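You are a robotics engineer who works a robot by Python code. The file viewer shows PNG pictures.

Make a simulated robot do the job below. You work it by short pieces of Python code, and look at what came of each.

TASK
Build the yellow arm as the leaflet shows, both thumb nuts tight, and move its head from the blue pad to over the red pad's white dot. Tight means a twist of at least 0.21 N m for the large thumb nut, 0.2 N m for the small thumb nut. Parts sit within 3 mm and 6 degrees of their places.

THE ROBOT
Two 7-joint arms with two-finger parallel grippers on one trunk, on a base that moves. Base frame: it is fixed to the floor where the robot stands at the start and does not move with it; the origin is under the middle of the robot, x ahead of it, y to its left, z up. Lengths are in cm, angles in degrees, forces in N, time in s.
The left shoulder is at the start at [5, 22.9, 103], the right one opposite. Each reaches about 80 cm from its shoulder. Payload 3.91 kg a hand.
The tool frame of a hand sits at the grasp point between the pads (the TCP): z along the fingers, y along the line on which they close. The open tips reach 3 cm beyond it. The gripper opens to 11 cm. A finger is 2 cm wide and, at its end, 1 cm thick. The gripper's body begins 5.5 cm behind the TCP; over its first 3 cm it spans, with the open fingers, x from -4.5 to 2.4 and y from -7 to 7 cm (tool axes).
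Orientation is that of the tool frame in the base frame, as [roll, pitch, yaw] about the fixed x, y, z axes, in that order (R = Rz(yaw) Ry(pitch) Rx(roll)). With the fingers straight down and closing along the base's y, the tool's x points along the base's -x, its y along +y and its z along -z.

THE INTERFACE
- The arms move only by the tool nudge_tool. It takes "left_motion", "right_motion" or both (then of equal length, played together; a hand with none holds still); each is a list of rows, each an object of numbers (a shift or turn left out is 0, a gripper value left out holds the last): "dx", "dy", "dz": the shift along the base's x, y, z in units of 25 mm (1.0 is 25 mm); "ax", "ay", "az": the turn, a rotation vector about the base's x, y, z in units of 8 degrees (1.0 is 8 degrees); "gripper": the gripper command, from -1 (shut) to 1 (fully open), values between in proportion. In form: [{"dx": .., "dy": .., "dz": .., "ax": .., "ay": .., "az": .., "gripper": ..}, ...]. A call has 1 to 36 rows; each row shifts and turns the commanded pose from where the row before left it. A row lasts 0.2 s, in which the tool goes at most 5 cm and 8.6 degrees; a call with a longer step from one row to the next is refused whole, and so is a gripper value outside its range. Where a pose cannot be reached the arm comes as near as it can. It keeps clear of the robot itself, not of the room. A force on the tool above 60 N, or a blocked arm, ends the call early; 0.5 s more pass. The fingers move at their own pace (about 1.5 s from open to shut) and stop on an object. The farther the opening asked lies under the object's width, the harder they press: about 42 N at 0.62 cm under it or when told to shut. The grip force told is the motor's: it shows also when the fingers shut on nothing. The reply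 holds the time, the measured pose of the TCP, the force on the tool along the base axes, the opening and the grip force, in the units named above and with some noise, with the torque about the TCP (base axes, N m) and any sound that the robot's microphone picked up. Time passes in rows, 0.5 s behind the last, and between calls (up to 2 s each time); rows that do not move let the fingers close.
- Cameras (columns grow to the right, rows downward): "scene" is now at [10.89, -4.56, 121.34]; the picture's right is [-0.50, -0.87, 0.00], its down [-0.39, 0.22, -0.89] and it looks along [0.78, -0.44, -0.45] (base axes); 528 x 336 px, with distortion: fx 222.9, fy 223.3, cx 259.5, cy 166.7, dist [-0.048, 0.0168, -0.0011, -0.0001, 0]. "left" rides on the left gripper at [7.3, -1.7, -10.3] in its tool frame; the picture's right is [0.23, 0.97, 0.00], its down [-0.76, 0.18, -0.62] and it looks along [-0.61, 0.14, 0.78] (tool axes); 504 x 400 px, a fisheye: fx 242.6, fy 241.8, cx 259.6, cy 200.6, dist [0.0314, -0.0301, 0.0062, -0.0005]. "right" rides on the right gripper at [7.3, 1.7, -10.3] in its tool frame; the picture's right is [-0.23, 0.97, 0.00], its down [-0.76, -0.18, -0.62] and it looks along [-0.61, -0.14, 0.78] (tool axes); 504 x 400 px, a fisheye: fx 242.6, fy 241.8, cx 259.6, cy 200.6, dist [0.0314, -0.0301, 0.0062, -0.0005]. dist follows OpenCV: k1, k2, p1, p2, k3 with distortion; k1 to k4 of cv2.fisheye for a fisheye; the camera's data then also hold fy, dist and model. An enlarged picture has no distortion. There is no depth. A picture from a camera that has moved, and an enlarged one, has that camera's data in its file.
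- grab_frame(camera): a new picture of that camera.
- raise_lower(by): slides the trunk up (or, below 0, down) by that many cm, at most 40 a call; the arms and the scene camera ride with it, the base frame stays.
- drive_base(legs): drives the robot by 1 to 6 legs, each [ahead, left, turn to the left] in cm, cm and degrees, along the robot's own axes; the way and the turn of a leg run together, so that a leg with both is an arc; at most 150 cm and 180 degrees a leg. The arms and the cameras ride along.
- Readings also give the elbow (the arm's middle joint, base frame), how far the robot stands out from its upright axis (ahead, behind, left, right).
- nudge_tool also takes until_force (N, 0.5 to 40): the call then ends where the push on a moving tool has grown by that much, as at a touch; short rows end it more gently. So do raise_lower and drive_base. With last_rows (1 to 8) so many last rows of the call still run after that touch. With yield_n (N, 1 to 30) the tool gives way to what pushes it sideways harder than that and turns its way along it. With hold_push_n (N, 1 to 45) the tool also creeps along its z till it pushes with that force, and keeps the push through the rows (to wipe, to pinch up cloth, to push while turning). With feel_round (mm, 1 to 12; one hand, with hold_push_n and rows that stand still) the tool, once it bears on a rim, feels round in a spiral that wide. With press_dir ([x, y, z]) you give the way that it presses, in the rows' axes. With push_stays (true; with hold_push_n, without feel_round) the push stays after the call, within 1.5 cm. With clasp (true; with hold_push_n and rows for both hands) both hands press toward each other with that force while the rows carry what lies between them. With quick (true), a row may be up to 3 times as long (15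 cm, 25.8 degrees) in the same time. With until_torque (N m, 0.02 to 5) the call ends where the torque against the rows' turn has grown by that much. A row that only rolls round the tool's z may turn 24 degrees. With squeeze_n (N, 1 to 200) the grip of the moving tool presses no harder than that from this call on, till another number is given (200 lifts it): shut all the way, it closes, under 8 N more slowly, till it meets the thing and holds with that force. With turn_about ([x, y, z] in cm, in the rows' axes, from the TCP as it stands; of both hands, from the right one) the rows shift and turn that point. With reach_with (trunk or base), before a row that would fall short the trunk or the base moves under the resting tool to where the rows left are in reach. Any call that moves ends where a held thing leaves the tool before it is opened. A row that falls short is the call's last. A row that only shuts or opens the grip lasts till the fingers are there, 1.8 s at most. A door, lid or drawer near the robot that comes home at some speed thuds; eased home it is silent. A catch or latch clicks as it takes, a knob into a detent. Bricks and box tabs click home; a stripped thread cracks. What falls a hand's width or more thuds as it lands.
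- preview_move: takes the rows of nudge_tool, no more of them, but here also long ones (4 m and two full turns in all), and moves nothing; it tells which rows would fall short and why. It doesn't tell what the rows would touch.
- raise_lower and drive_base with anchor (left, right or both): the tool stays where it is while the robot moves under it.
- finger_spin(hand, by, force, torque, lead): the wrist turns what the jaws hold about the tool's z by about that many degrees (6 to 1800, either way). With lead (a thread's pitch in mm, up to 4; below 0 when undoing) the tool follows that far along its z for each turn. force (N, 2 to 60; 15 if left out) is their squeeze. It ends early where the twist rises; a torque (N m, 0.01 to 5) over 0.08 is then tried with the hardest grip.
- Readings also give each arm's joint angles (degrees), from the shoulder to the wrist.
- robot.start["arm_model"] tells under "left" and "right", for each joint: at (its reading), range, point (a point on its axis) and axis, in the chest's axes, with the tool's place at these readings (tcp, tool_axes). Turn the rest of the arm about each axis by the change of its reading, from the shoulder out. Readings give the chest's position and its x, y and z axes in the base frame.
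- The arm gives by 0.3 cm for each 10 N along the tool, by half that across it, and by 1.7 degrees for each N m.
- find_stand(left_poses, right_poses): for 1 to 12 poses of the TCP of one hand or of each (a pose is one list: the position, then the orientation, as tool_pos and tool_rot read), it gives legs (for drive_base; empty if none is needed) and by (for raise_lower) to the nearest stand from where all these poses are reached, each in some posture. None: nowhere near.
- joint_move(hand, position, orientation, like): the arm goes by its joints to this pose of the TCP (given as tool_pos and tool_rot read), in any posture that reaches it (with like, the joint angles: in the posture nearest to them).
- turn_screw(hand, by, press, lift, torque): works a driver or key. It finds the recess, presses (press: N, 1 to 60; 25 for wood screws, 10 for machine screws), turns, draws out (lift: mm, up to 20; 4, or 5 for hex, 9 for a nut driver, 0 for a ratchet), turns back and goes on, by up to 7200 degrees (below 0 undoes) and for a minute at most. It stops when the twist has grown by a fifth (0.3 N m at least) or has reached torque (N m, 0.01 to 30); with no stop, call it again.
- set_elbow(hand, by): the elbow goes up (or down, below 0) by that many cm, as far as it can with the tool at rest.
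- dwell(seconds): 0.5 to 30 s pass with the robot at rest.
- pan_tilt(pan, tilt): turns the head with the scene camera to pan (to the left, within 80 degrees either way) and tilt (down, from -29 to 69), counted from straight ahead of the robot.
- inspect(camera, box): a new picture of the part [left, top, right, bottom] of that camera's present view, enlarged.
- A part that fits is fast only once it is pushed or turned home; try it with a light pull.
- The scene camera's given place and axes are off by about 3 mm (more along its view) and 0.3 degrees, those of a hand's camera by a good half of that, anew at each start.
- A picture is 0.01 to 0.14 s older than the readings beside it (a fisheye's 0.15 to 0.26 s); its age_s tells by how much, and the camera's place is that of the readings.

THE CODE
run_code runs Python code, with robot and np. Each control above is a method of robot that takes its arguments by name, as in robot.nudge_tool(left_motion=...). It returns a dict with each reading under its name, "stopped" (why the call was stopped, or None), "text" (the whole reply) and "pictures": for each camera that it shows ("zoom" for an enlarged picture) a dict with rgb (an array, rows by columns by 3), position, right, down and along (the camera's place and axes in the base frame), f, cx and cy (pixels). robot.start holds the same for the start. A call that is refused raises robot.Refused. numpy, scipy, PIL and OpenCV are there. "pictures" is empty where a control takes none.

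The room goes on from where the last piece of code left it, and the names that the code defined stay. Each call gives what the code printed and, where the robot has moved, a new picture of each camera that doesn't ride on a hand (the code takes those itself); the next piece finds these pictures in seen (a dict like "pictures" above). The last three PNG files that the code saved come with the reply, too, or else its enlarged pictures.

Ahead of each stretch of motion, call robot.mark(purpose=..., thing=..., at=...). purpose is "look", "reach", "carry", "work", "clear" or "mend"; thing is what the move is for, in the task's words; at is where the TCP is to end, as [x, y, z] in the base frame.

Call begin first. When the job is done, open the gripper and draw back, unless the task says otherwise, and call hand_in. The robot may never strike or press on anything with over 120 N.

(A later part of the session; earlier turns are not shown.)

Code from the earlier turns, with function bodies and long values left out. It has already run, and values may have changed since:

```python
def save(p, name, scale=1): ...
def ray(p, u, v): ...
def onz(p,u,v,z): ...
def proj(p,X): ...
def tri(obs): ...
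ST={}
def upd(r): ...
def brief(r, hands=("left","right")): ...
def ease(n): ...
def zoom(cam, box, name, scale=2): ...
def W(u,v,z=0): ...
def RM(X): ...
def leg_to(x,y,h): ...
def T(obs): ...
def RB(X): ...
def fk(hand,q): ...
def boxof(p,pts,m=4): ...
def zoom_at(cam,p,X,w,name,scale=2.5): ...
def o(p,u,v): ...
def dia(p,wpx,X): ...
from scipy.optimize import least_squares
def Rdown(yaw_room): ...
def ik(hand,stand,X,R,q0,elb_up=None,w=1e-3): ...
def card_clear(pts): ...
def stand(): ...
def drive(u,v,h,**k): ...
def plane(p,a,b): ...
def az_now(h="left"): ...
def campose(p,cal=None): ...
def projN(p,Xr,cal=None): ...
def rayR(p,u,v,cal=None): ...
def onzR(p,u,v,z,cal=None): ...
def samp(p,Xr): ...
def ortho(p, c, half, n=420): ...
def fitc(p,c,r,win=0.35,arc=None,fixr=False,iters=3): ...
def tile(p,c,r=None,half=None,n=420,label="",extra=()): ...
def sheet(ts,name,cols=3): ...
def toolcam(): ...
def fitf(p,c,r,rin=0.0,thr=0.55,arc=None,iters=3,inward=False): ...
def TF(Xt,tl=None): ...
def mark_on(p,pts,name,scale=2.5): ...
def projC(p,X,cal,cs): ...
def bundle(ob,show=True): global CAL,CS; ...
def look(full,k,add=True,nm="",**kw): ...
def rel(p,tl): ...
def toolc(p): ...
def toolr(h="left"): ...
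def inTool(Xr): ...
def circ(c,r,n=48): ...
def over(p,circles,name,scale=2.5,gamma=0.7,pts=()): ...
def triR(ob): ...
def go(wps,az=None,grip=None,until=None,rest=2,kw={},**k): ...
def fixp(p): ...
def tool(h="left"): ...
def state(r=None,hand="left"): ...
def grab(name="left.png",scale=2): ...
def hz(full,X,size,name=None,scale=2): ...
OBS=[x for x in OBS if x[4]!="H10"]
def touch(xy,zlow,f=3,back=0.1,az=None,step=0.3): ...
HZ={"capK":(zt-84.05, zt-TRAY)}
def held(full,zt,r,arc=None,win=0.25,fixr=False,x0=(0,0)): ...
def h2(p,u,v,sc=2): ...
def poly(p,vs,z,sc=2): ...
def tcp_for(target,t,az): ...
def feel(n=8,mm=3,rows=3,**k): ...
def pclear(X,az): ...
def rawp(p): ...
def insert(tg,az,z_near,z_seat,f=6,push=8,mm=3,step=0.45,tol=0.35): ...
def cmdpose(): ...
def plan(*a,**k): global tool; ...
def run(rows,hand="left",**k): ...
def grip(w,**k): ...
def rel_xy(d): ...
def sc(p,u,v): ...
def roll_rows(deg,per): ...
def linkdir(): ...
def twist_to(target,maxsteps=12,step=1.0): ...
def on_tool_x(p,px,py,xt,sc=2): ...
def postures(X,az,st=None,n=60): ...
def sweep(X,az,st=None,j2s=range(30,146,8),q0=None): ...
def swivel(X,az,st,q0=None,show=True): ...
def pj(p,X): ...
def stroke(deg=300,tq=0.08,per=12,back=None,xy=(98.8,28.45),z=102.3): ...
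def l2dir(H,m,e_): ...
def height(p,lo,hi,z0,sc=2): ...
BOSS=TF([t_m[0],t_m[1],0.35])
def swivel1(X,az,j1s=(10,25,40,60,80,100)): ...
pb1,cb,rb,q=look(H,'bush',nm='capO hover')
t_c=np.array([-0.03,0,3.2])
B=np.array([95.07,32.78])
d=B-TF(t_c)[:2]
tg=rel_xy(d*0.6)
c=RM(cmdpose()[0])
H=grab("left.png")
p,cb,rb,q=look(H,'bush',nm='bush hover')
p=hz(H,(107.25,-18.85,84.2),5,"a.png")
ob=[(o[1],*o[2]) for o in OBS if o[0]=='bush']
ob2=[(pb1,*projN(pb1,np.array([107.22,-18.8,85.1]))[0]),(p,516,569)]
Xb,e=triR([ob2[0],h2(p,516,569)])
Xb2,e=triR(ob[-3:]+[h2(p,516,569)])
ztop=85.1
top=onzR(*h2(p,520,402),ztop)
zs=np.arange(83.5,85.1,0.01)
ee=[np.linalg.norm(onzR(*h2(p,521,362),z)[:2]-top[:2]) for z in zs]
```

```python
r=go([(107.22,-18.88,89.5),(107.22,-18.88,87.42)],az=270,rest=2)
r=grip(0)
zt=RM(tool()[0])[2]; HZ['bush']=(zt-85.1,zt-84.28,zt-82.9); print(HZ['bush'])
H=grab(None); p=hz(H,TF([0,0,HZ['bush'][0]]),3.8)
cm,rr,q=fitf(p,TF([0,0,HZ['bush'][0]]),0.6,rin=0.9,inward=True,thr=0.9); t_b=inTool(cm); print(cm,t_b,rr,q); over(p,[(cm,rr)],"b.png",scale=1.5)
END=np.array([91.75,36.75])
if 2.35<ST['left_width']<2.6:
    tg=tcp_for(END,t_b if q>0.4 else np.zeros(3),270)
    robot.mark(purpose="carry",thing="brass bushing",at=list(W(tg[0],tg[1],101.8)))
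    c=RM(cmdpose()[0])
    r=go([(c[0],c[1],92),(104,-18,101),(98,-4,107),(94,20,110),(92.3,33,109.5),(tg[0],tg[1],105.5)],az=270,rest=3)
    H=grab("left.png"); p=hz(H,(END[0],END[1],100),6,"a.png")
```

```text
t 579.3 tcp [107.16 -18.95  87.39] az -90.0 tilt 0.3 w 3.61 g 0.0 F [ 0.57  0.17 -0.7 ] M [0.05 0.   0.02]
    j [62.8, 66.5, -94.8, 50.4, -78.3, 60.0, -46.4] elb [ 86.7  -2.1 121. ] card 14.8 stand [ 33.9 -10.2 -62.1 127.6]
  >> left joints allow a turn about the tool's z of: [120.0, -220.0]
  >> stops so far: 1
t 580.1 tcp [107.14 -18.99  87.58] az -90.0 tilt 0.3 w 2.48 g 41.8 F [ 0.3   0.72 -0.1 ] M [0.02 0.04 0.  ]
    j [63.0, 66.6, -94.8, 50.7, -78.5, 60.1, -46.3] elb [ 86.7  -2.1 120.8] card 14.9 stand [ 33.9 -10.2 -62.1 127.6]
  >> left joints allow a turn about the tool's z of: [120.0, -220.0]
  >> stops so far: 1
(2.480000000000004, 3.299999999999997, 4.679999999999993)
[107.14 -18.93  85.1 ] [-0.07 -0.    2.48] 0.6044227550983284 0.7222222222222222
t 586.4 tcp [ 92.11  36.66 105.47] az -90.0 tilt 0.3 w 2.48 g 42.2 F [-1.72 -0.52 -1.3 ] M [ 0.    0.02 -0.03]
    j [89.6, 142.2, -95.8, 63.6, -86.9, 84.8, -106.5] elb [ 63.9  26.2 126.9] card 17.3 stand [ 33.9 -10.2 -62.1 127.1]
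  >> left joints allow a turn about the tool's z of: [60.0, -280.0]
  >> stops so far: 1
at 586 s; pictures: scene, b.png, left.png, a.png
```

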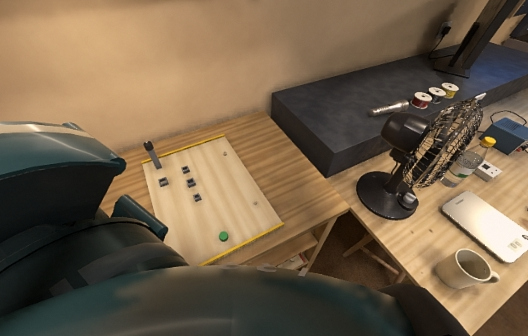

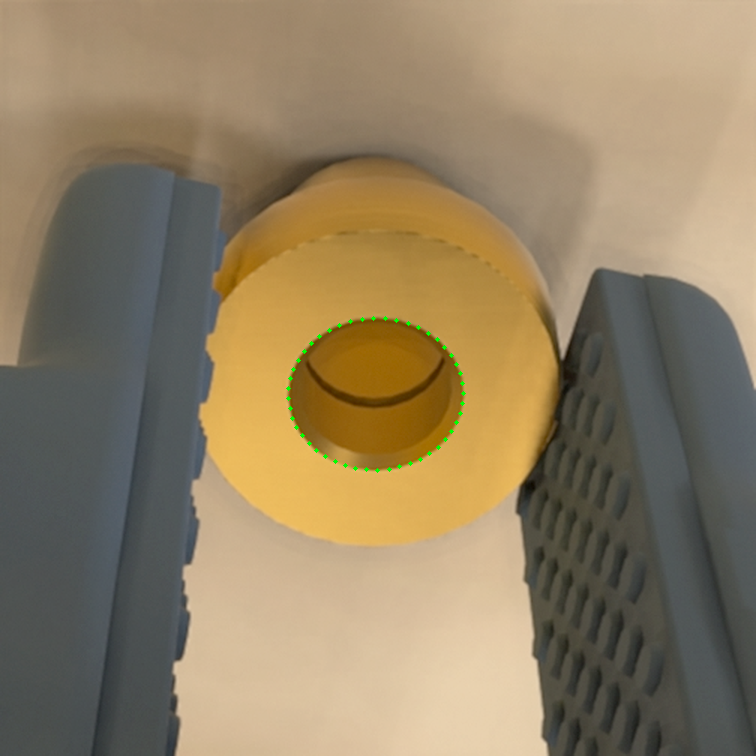

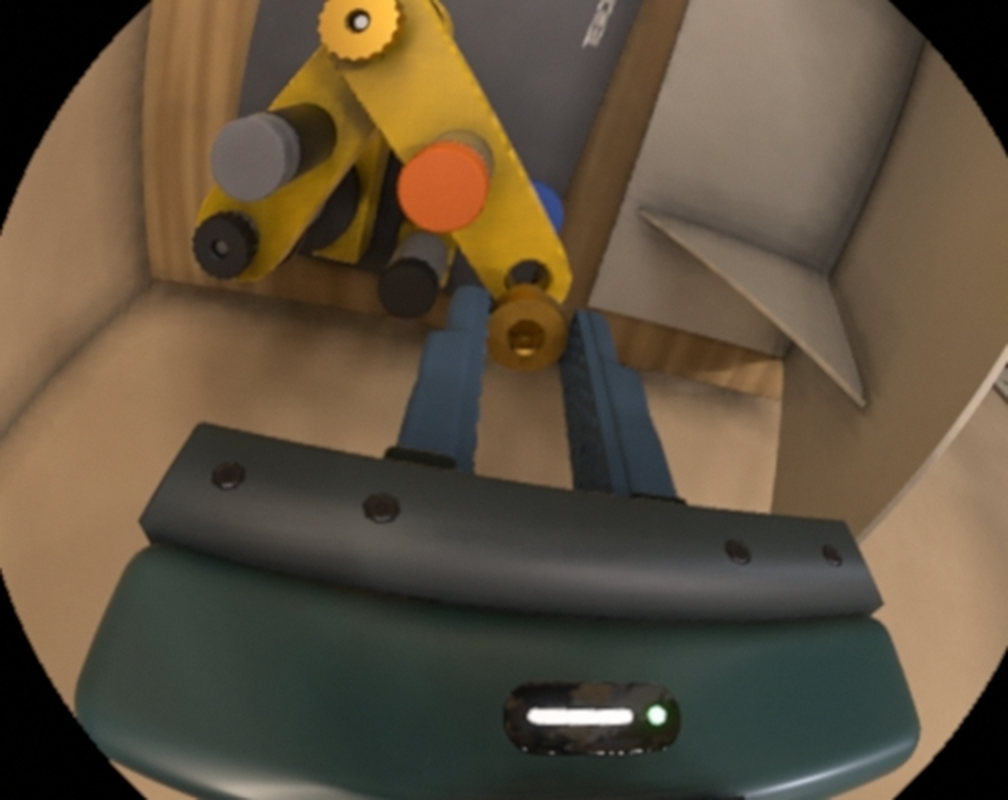

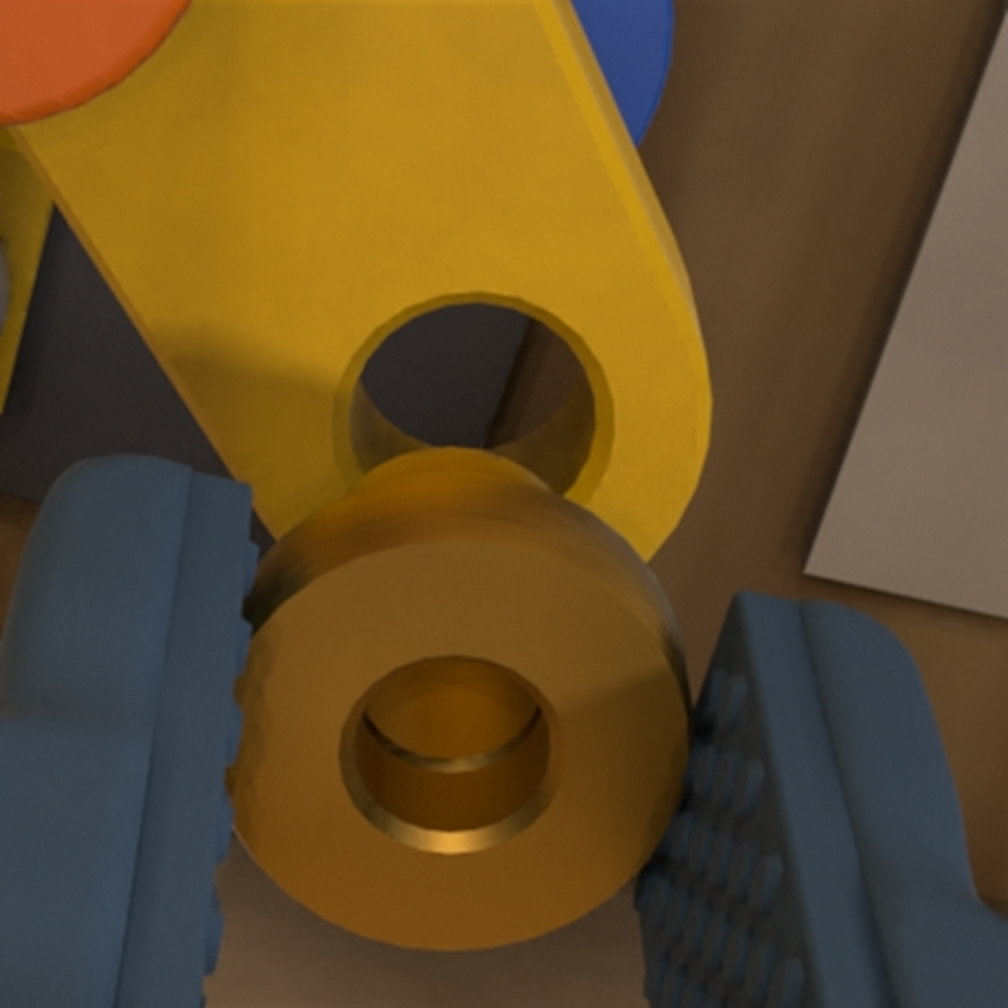

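```python
zt=RM(tool()[0])[2]
xh=poly(p,[(333,420),(350,360),(405,310),(480,291),(555,311),(600,362),(615,425),(600,487)],98.62)
xb=poly(p,[(338,752),(372,685),(455,654),(535,683),(565,752),(535,822),(450,855),(372,826)],zt-2.48); t_b=inTool((xb[0],xb[1],zt-2.48)); print(t_b)
xb2=poly(p,[(362,478),(400,456),(450,447),(505,458),(545,484)],zt-4.6); print(inTool((xb2[0],xb2[1],zt-4.6)))
END=xh[:2]; d=END-xb[:2]; print(d,RM(cmdpose()[0]),RM(tool()[0]))
tg=rel_xy(d)
r=go([(tg[0],tg[1],103.9)],az=270,rest=2,vmax=0.8)
H=grab(None); p=hz(H,(END[0],END[1],99.5),5,"a.png")
print(END-TF(t_b)[:2])
```

```text
[91.88 36.75  0.94] [   9.2  -17.2  -47.5  -78.3 -109.2 -137.3 -165.3  167. ] [0.94 0.95 0.93 0.94 0.95 0.94 0.93 0.95]
[92.11 36.72  0.61] [  10.1  -32.7  -77.8 -120.9 -164.2  151.1  102.5   58.1] [0.61 0.61 0.62 0.62 0.6  0.61 0.62 0.61]
[-0.07  0.    2.48]
[92.1  36.69  0.78] [ -36.   -55.1  -76.8 -101.  -122.2] [0.78 0.78 0.78 0.78 0.78]
[-0.06  0.    4.6 ]
[-0.23  0.03] [ 91.89  36.67 105.49] [ 92.11  36.66 105.47]
t 587.8 tcp [ 91.61  36.79 103.64] az -90.0 tilt 0.3 w 2.48 g 42.0 F [-0.02 -0.63 -0.6 ] M [0.04 0.02 0.01]
    j [91.2, 142.4, -98.2, 63.4, -87.4, 83.1, -106.8] elb [ 63.8  26.4 126.3] card 15.9 stand [ 33.9 -10.2 -62.1 127.1]
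  >> left joints allow a turn about the tool's z of: [60.0, -280.0]
  >> stops so far: 1
[ 0.27 -0.1 ]
at 588 s; pictures: scene, a.png
```

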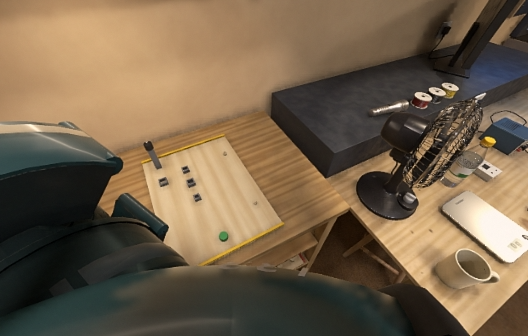

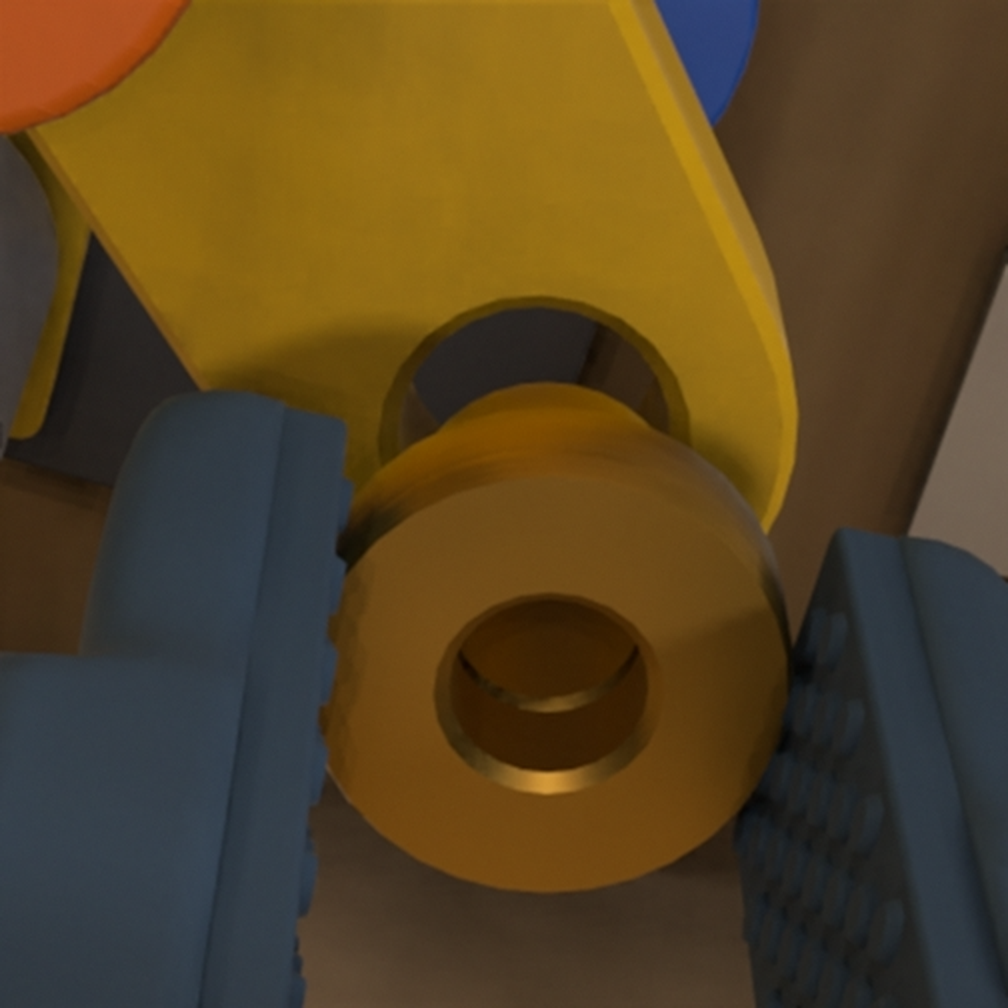

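```python
Y=np.array([onzR(*h2(p,*a),98.62) for a in [(378,440),(398,370),(455,316),(538,295),(620,316),(672,372),(692,440)]]); s=least_squares(lambda x:np.hypot(Y[:,0]-x[0],Y[:,1]-x[1])-0.94,[91.8,36.8]); d=s.x-TF(t_b)[:2]; print(s.x,d,s.fun)
tg=rel_xy(d*0.8)
r=insert(tg,270,103.45,101.92,f=11,push=11,mm=3,step=0.3,tol=0.25)
H=grab("left.png"); p=hz(H,(END[0],END[1],99),6,"a.png")
```

```text
[91.7  36.65] [ 0.1 -0.2] [-0.01 -0.   -0.    0.    0.01 -0.01 -0.  ]
t 590.2 tcp [ 91.52  36.52 101.81] az -89.8 tilt 0.2 w 2.48 g 41.8 F [-0.13  2.15  6.  ] M [ 0.02 -0.06  0.04]
    j [93.2, 142.4, -101.0, 63.5, -88.1, 80.7, -106.4] elb [ 63.6  25.9 125.7] card 14.3 stand [ 33.9 -10.2 -62.1 127.2]
  >> left joints allow a turn about the tool's z of: [60.0, -270.0]
  >> stops so far: 1
at 590 s; pictures: scene, left.png, a.png
```

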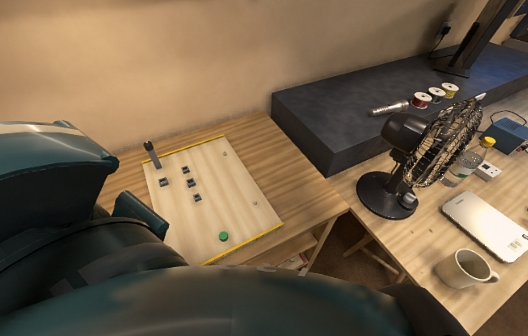

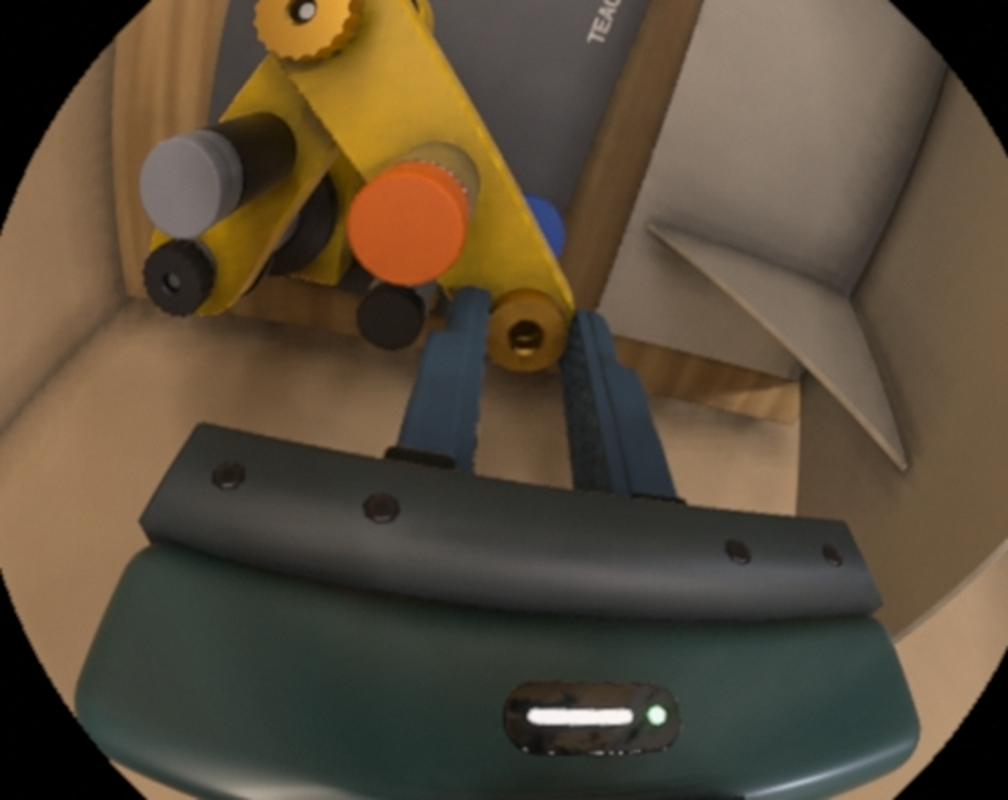

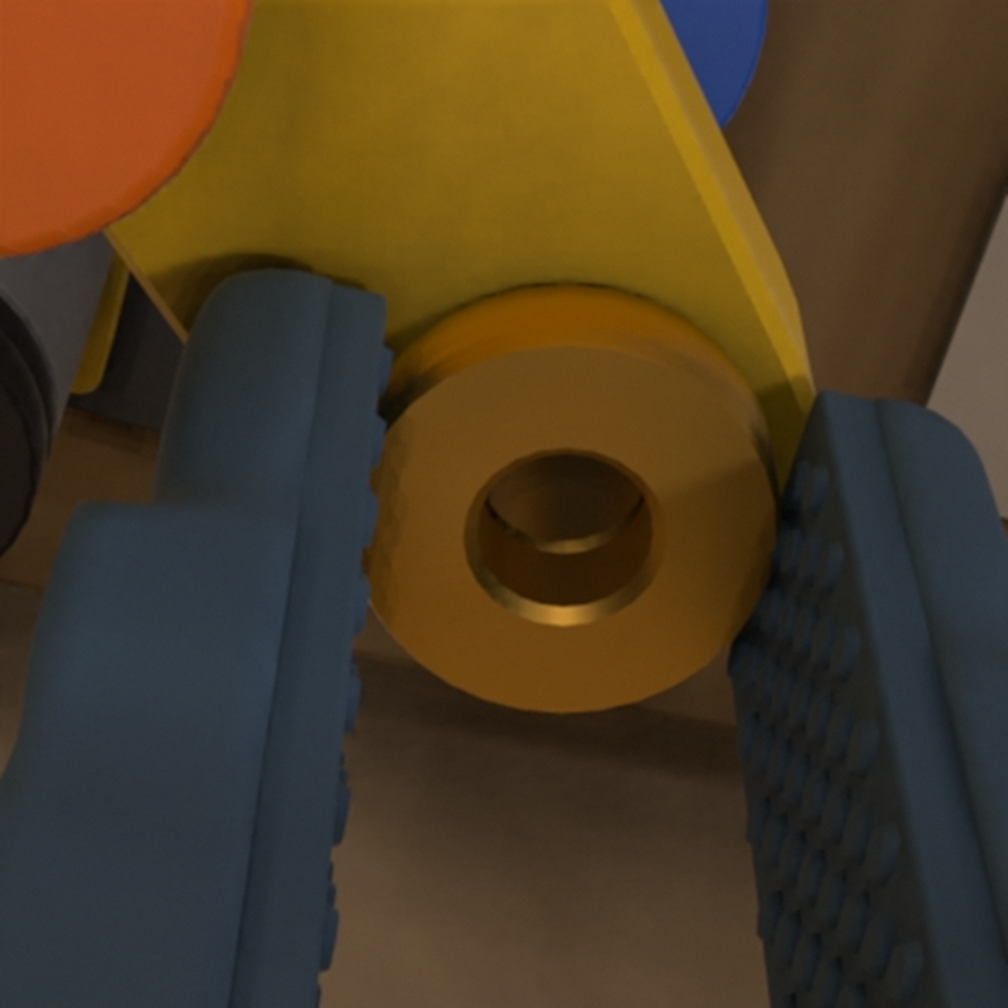

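```python
robot.mark(purpose="work",thing="brass bushing",at=list(W(91.55,36.55,101.75)))
r=run([{"dz":-0.04}]*3+[{"dx":0.0}]*2)
H=grab("left.png"); p=hz(H,(END[0],END[1],99),6,"a.png")
```

```text
t 591.3 tcp [ 91.52  36.51 101.81] az -89.8 tilt 0.2 w 2.48 g 42.1 F [-1.98  0.65 12.7 ] M [-0.03 -0.03  0.  ]
    j [93.3, 142.2, -101.1, 63.2, -88.1, 80.7, -106.6] elb [ 63.8  26.2 125.3] card 14.3 stand [ 33.9 -10.2 -62.1 127.1]
  >> left joints allow a turn about the tool's z of: [60.0, -280.0]
  >> stops so far: 1
at 591 s; pictures: scene, left.png, a.png
```

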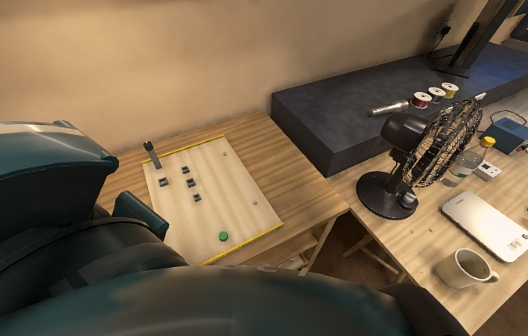

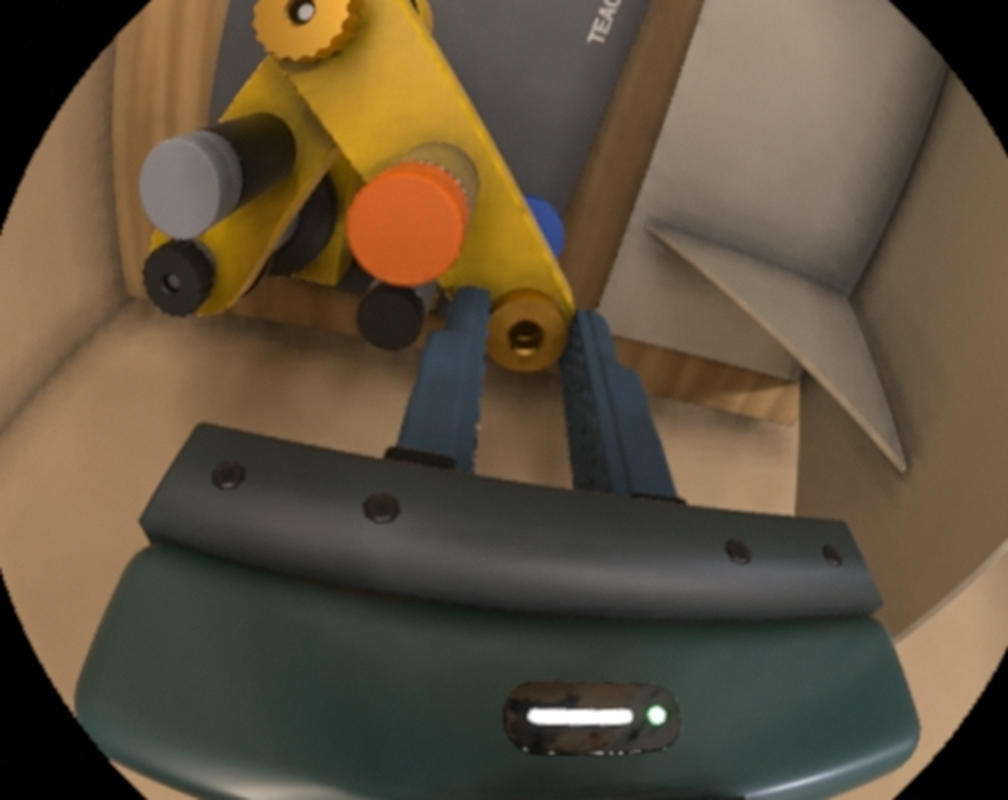

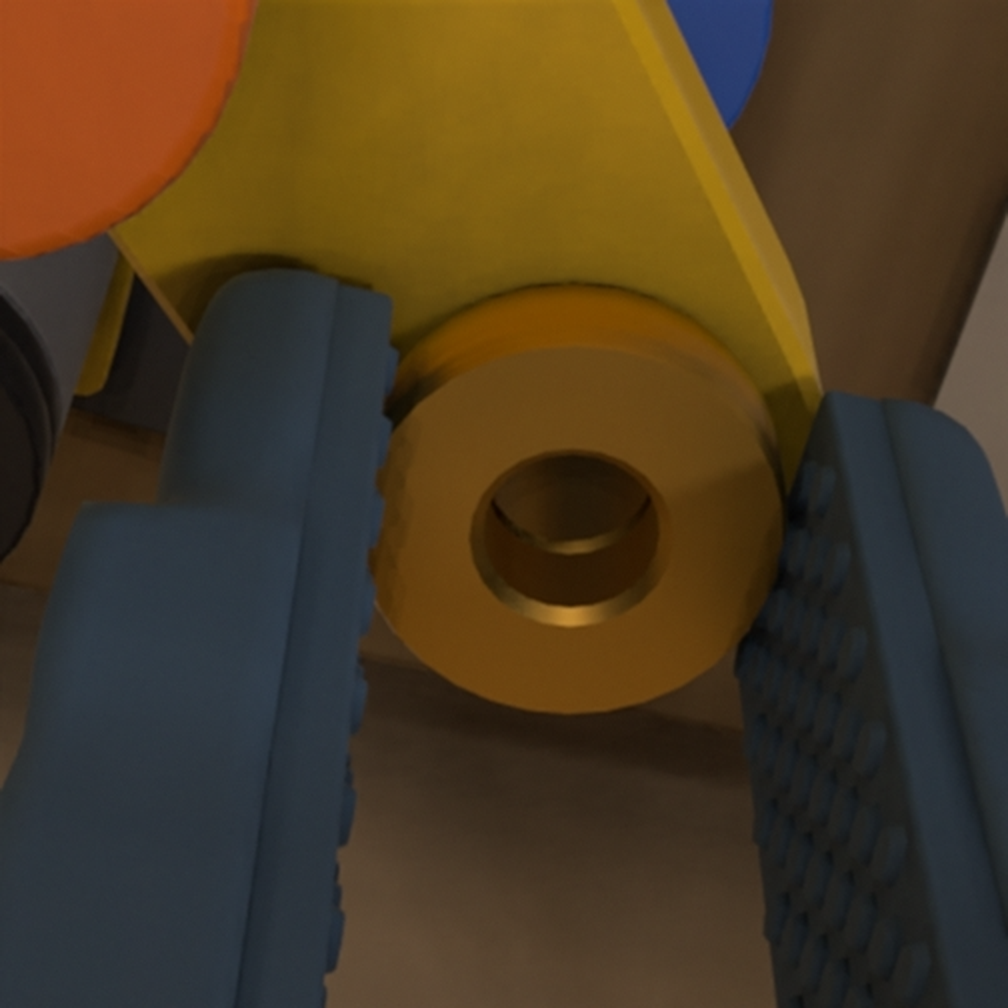

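```python
BUSH=TF(t_b); print(BUSH)
c=RM(tool()[0])
robot.mark(purpose="clear",thing="brass bushing",at=list(W(c[0],c[1],108)))
r=run([{"dz":0.22},{"gripper":3.6/5.5-1}])
c=RM(cmdpose()[0])
r=go([(c[0],c[1],105),(c[0]+0.1,c[1]-0.3,108)],az=270,rest=2)
H=grab("b.png"); p=hz(H,(BUSH[0],BUSH[1],99.4),5)
cB5,rr,q=fitf(p,(BUSH[0],BUSH[1],99.42),0.6,rin=0.9,inward=True,thr=0.8); print(cB5,rr,q); over(p,[(cB5,rr)],"c.png",scale=1.5)
robot.mark(purpose="reach",thing="quill with the head",at=list(W(106.7,-8.4,95.5)))
r=go([(93.5,27,109.5),(101,5,107),(106.0,-7.0,103.5),(106.7,-8.4,101)],az=270,grip=4.0,rest=3)
H=grab("left.png"); p=hz(H,(106.7,-8.4,92),9,"a.png")
```

```text
[91.53 36.58 99.33]
t 592.0 tcp [ 91.65  36.44 101.62] az -89.9 tilt 0.2 w 3.56 g 0.0 F [ 0.59  0.81 -0.2 ] M [ 0.03  0.02 -0.01]
    j [94.0, 142.0, -102.4, 63.1, -88.5, 80.0, -106.3] elb [ 63.9  26.2 125.7] card 14.4 stand [ 33.9 -10.2 -62.1 128. ]
  >> left joints allow a turn about the tool's z of: [60.0, -280.0]
  >> stops so far: 1
t 593.3 tcp [ 91.81  36.1  107.96] az -89.9 tilt 0.2 w 3.56 g 0.0 F [-0.35  0.1   0.3 ] M [ 0.01  0.01 -0.01]
    j [86.3, 142.8, -94.6, 65.6, -84.7, 85.3, -105.2] elb [ 63.6  26.4 129.3] card 19.8 stand [ 33.9 -10.2 -62.1 128. ]
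  >> left joints allow a turn about the tool's z of: [60.0, -280.0]
  >> stops so far: 1
[91.73 36.56 99.42] 0.603896713995644 0.7666666666666667
t 597.6 tcp [106.71  -8.41 100.86] az -89.9 tilt 0.2 w 3.97 g 0.0 F [ 0.08 -0.6   0.  ] M [-0.03 -0.02 -0.04]
    j [76.4, 92.2, -92.5, 73.8, -84.8, 75.0, -46.7] elb [ 84.4   9.6 127.7] card 19.6 stand [ 33.9 -10.2 -62.1 127.9]
  >> left joints allow a turn about the tool's z of: [120.0, -210.0]
  >> stops so far: 1
at 598 s; pictures: scene, c.png, left.png, a.png
```

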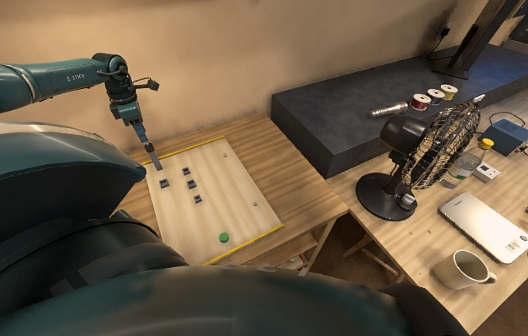

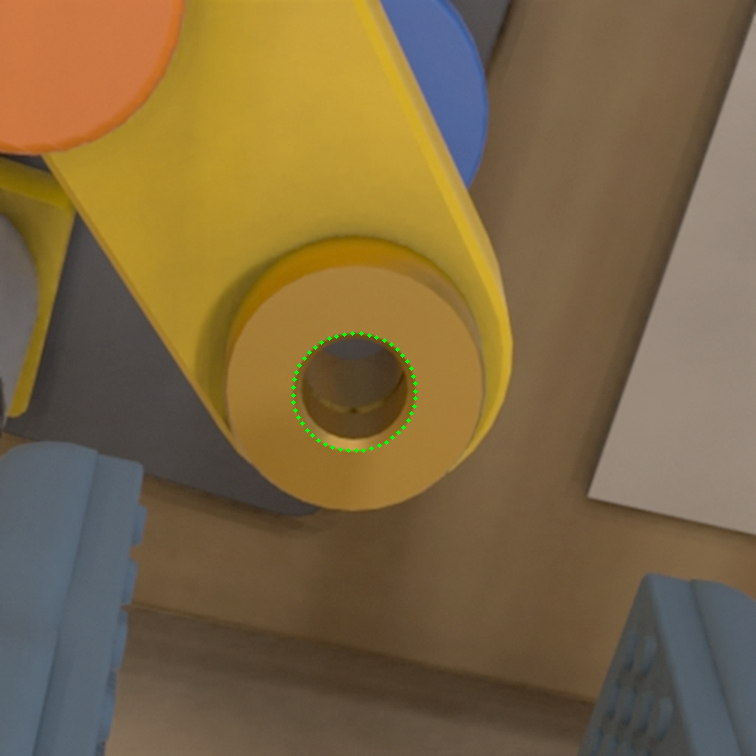

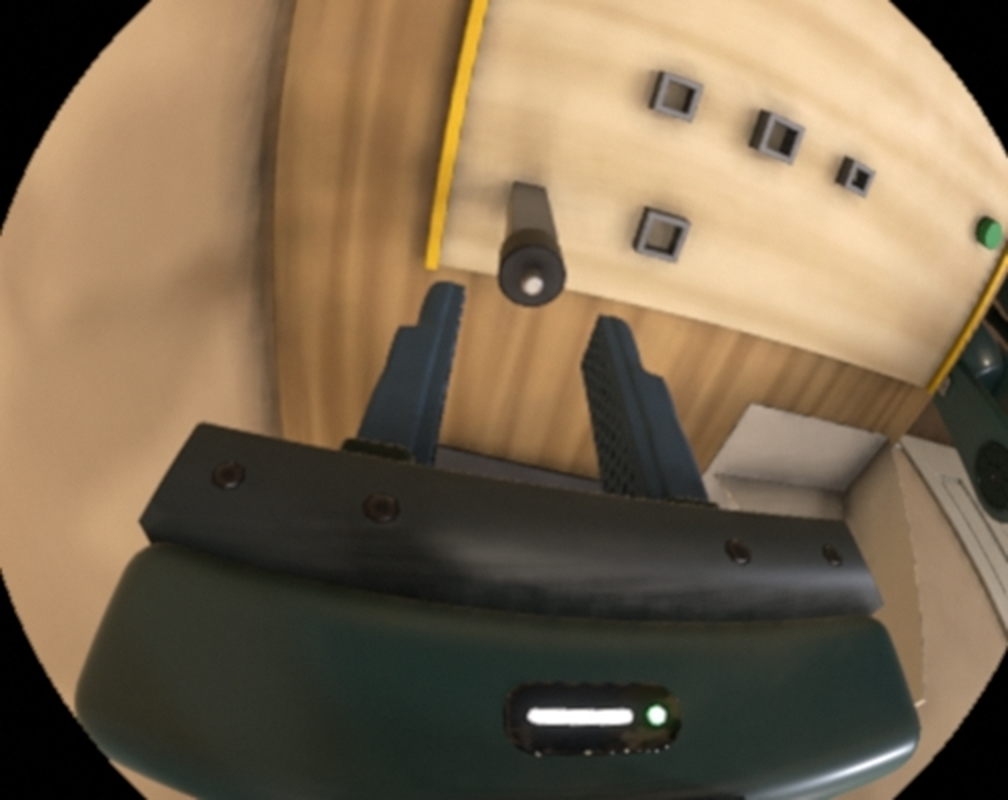

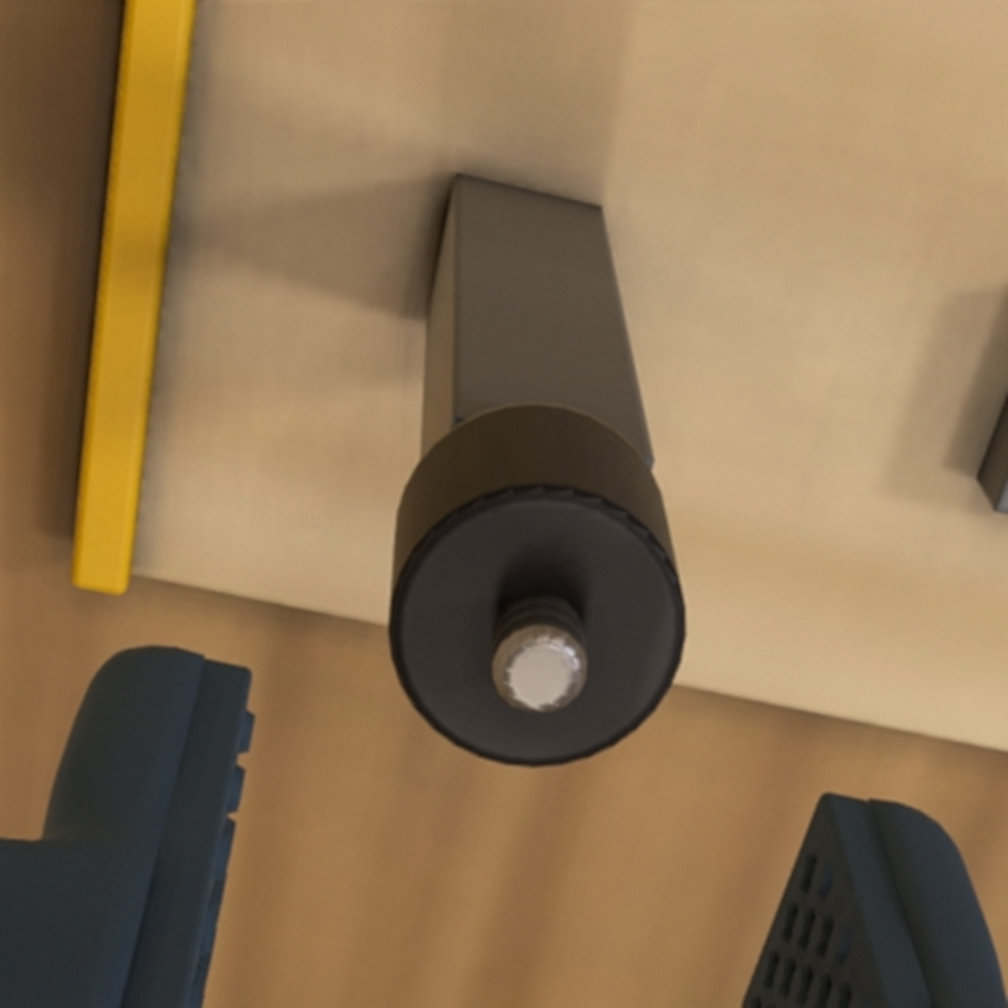

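```python
b1,zh1,e1=height(p,(457,174),(456,418),82.9); b2,zh2,e2=height(p,(602,207),(654,463),82.9); print(b1,zh1,e1,b2,zh2,e2,np.linalg.norm(b1-b2))
zh=(zh1+zh2)/2
w=np.linalg.norm(b1-b2); dd=(b2-b1)/w; nn=np.array([dd[1],-dd[0],0]); 
if nn[1]<0: nn=-nn
print("holder centre",(b1+b2)/2+nn*w/2)
xq=poly(p,[(405,490),(430,448),(480,413),(535,404),(590,416),(630,445),(657,485)],zh)
rim=[(388,625),(410,550),(465,500),(537,485),(610,502),(665,552),(686,625),(665,700),(605,752),(535,766),(465,750),(408,698)]
for z in (93.6,93.9,94.2,94.5): print(z); poly(p,rim,z)
for z in (94.8,95.1,95.4): print(z,onzR(*h2(p,540,675),z))
S=robot.inspect(camera="scene",box=[125,115,185,180])["pictures"]["zoom"]; save(S,"b.png",2)
```

```text
[107.42  -9.47  82.9 ] 92.0800000000047 0.03458879336256679 [105.52  -9.51  82.9 ] 92.16000000000474 0.010030171756786216 1.8965488351406619
holder centre [106.45  -8.54  82.9 ]
[106.44  -8.53   1.28] [  -9.2  -29.8  -55.   -77.8 -101.  -121.8 -142.5] [1.28 1.29 1.29 1.28 1.28 1.28 1.29]
93.6
[106.36  -8.28   1.35] [  10.3  -20.9  -48.8  -75.8 -104.  -133.1 -164.1  164.   132.1  103.4   74.    41.8] [1.34 1.36 1.37 1.34 1.34 1.34 1.34 1.37 1.36 1.34 1.34 1.34]
93.9
[106.4   -8.41   1.32] [  10.3  -20.9  -48.8  -75.8 -104.  -133.1 -164.1  164.   132.1  103.4   74.    41.8] [1.32 1.34 1.34 1.32 1.31 1.31 1.32 1.34 1.34 1.31 1.32 1.32]
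94.2
[106.44  -8.53   1.3 ] [  10.3  -20.9  -48.8  -75.8 -104.  -133.1 -164.1  164.   132.1  103.4   74.    41.8] [1.3  1.31 1.32 1.29 1.29 1.29 1.3  1.32 1.32 1.29 1.29 1.29]
94.5
[106.48  -8.66   1.28] [  10.3  -20.9  -48.8  -75.8 -104.  -133.1 -164.1  164.   132.1  103.4   74.    41.8] [1.27 1.29 1.3  1.27 1.27 1.27 1.27 1.3  1.29 1.27 1.27 1.27]
94.8 [106.4   -8.42  94.8 ]
95.1 [106.44  -8.55  95.1 ]
95.4 [106.48  -8.69  95.4 ]
at 598 s; pictures: b.png
```

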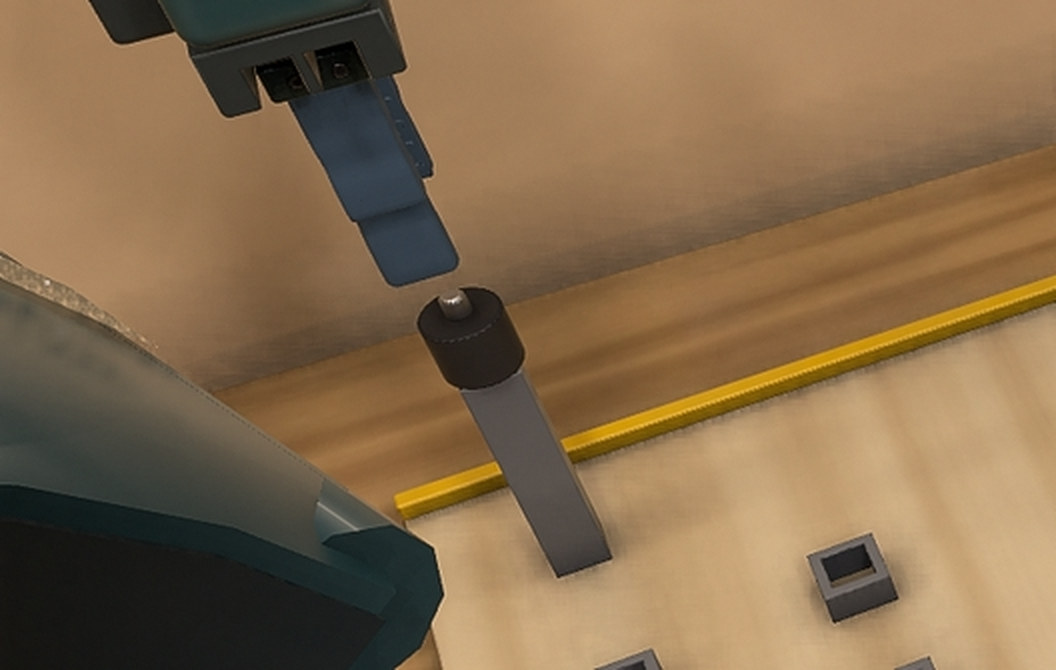

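```python
BUSH=cB5.copy()
for z in (114,108,102.7): swivel1((91.73,36.56,z),270,j1s=(60,70,80,90,100))
r=go([(106.44,-8.53,98.5),(106.44,-8.53,95.35)],az=270,rest=2)
H=grab(None); p=hz(H,(106.44,-8.53,94.2),4.5,"b.png")
cq,rr,q=fitc(p,(106.44,-8.53,94.2),1.3,win=0.2,arc=[(20,160)],fixr=True); print(cq,q,inTool(cq))
```

```text
(91.73, 36.56, 114) j1 60 j2 142 ez 139 c 26.8 | j1 70 j2 143 ez 136 c 25.9 | j1 80 j2 143 ez 132 c 24.5 | j1 90 j2 142 ez 128 c 22.7 | j1 100 j2 140 ez 125 c 20.5
(91.73, 36.56, 108) j1 60 j2 138 ez 138 c 21.8 | j1 70 j2 140 ez 135 c 21.3 | j1 80 j2 142 ez 132 c 20.5 | j1 90 j2 143 ez 128 c 19.2 | j1 100 j2 143 ez 124 c 17.6
(91.73, 36.56, 102.7) j1 60 j2 132 ez 137 c 17.4 | j1 70 j2 136 ez 134 c 17.1 | j1 80 j2 139 ez 131 c 16.5 | j1 90 j2 142 ez 127 c 15.6 | j1 100 j2 143 ez 124 c 14.3
t 598.9 tcp [106.35  -8.59  95.41] az -90.5 tilt 0.0 w 3.97 g 0.0 F [ 0.05 -0.51 -0.5 ] M [-0.01 -0.   -0.04]
    j [70.4, 88.9, -96.9, 71.0, -81.2, 64.8, -47.9] elb [ 84.9   8.3 126.9] card 18.3 stand [ 33.9 -10.2 -62.1 127.9]
  >> left joints allow a turn about the tool's z of: [120.0, -220.0]
  >> stops so far: 1
[106.27  -8.53  94.2 ] 1.0 [-0.06  0.08  1.21]
at 599 s; pictures: scene, b.png
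```

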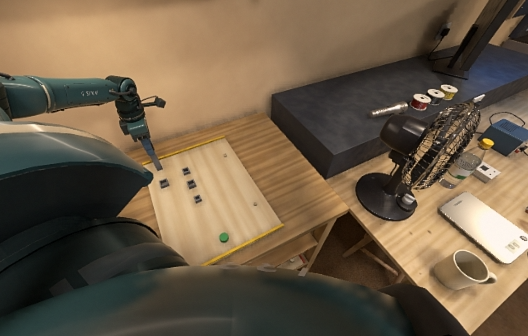

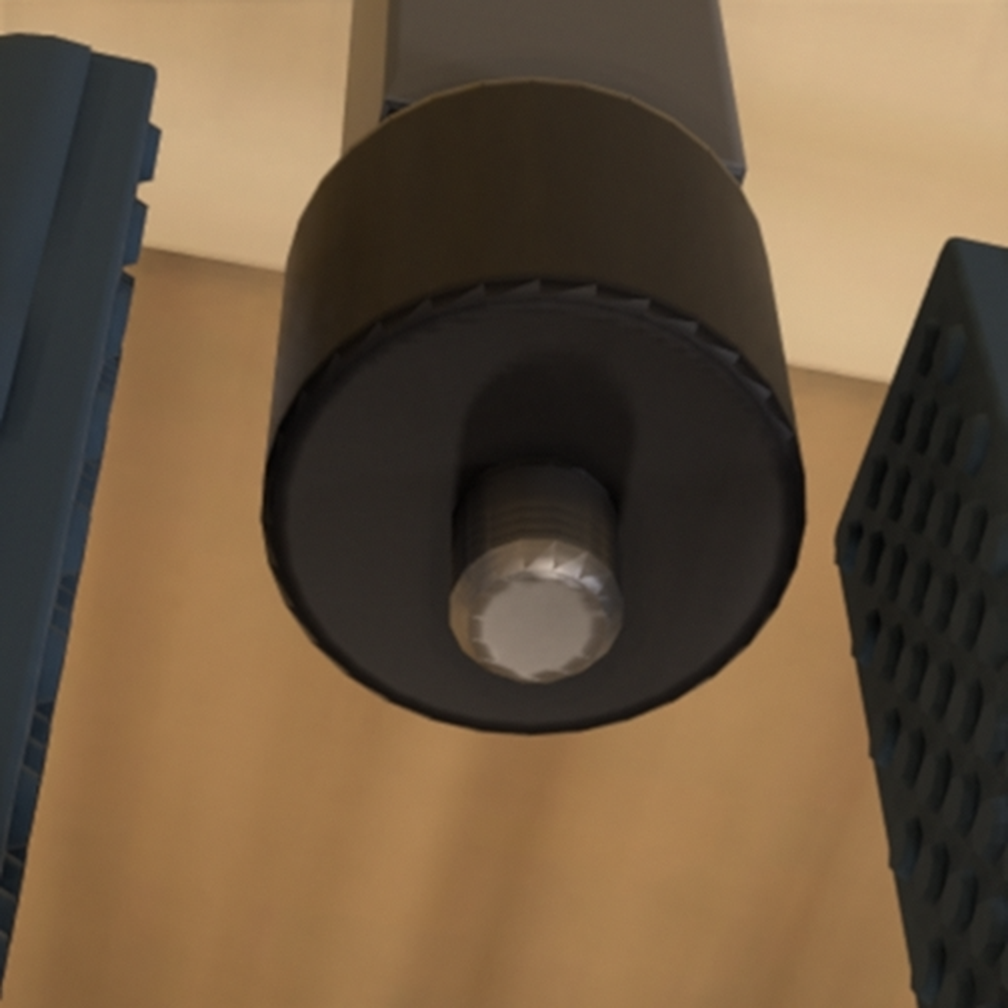

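```python
r=grip(0)
zt=RM(tool()[0])[2]; HZ['quill']=(zt-94.22,zt-92.12); print(HZ['quill'])
robot.mark(purpose="carry",thing="quill with the head",at=list(W(BUSH[0],BUSH[1],102.7)))
c=RM(cmdpose()[0])
r=go([(c[0]-0.05,c[1],96),(c[0]-0.05,c[1],106.3)],az=269.5,until=10,vmax=0.5)
H=grab("left.png"); p=hz(H,TF([0,0,8]),9,"a.png")
S=robot.inspect(camera="scene",box=[100,80,185,180])["pictures"]["zoom"]; save(S,"b.png",2)
```

```text
t 599.7 tcp [106.34  -8.6   95.41] az -90.5 tilt 0.0 w 2.44 g 42.6 F [-0.98  0.12 -0.8 ] M [ 0.01  0.01 -0.05]
    j [70.3, 88.9, -96.9, 71.0, -81.2, 64.8, -47.9] elb [ 84.9   8.3 126.9] card 18.3 stand [ 33.9 -10.2 -62.1 127.9]
  >> left joints allow a turn about the tool's z of: [120.0, -220.0]
  >> stops so far: 1
(1.1899999999999977, 3.289999999999992)
t 605.1 tcp [106.63  -8.46 106.18] az -90.5 tilt 0.0 w 2.44 g 42.3 F [ 0.91  0.8  -0.7 ] M [0.04 0.01 0.  ]
    j [77.4, 94.6, -83.9, 76.8, -87.6, 83.9, -46.0] elb [ 83.8  10.9 128.4] card 20.1 stand [ 33.9 -10.2 -62.1 127.9]
  >> left joints allow a turn about the tool's z of: [120.0, -210.0]
  >> stops so far: 1
at 605 s; pictures: scene, left.png, a.png, b.png
```

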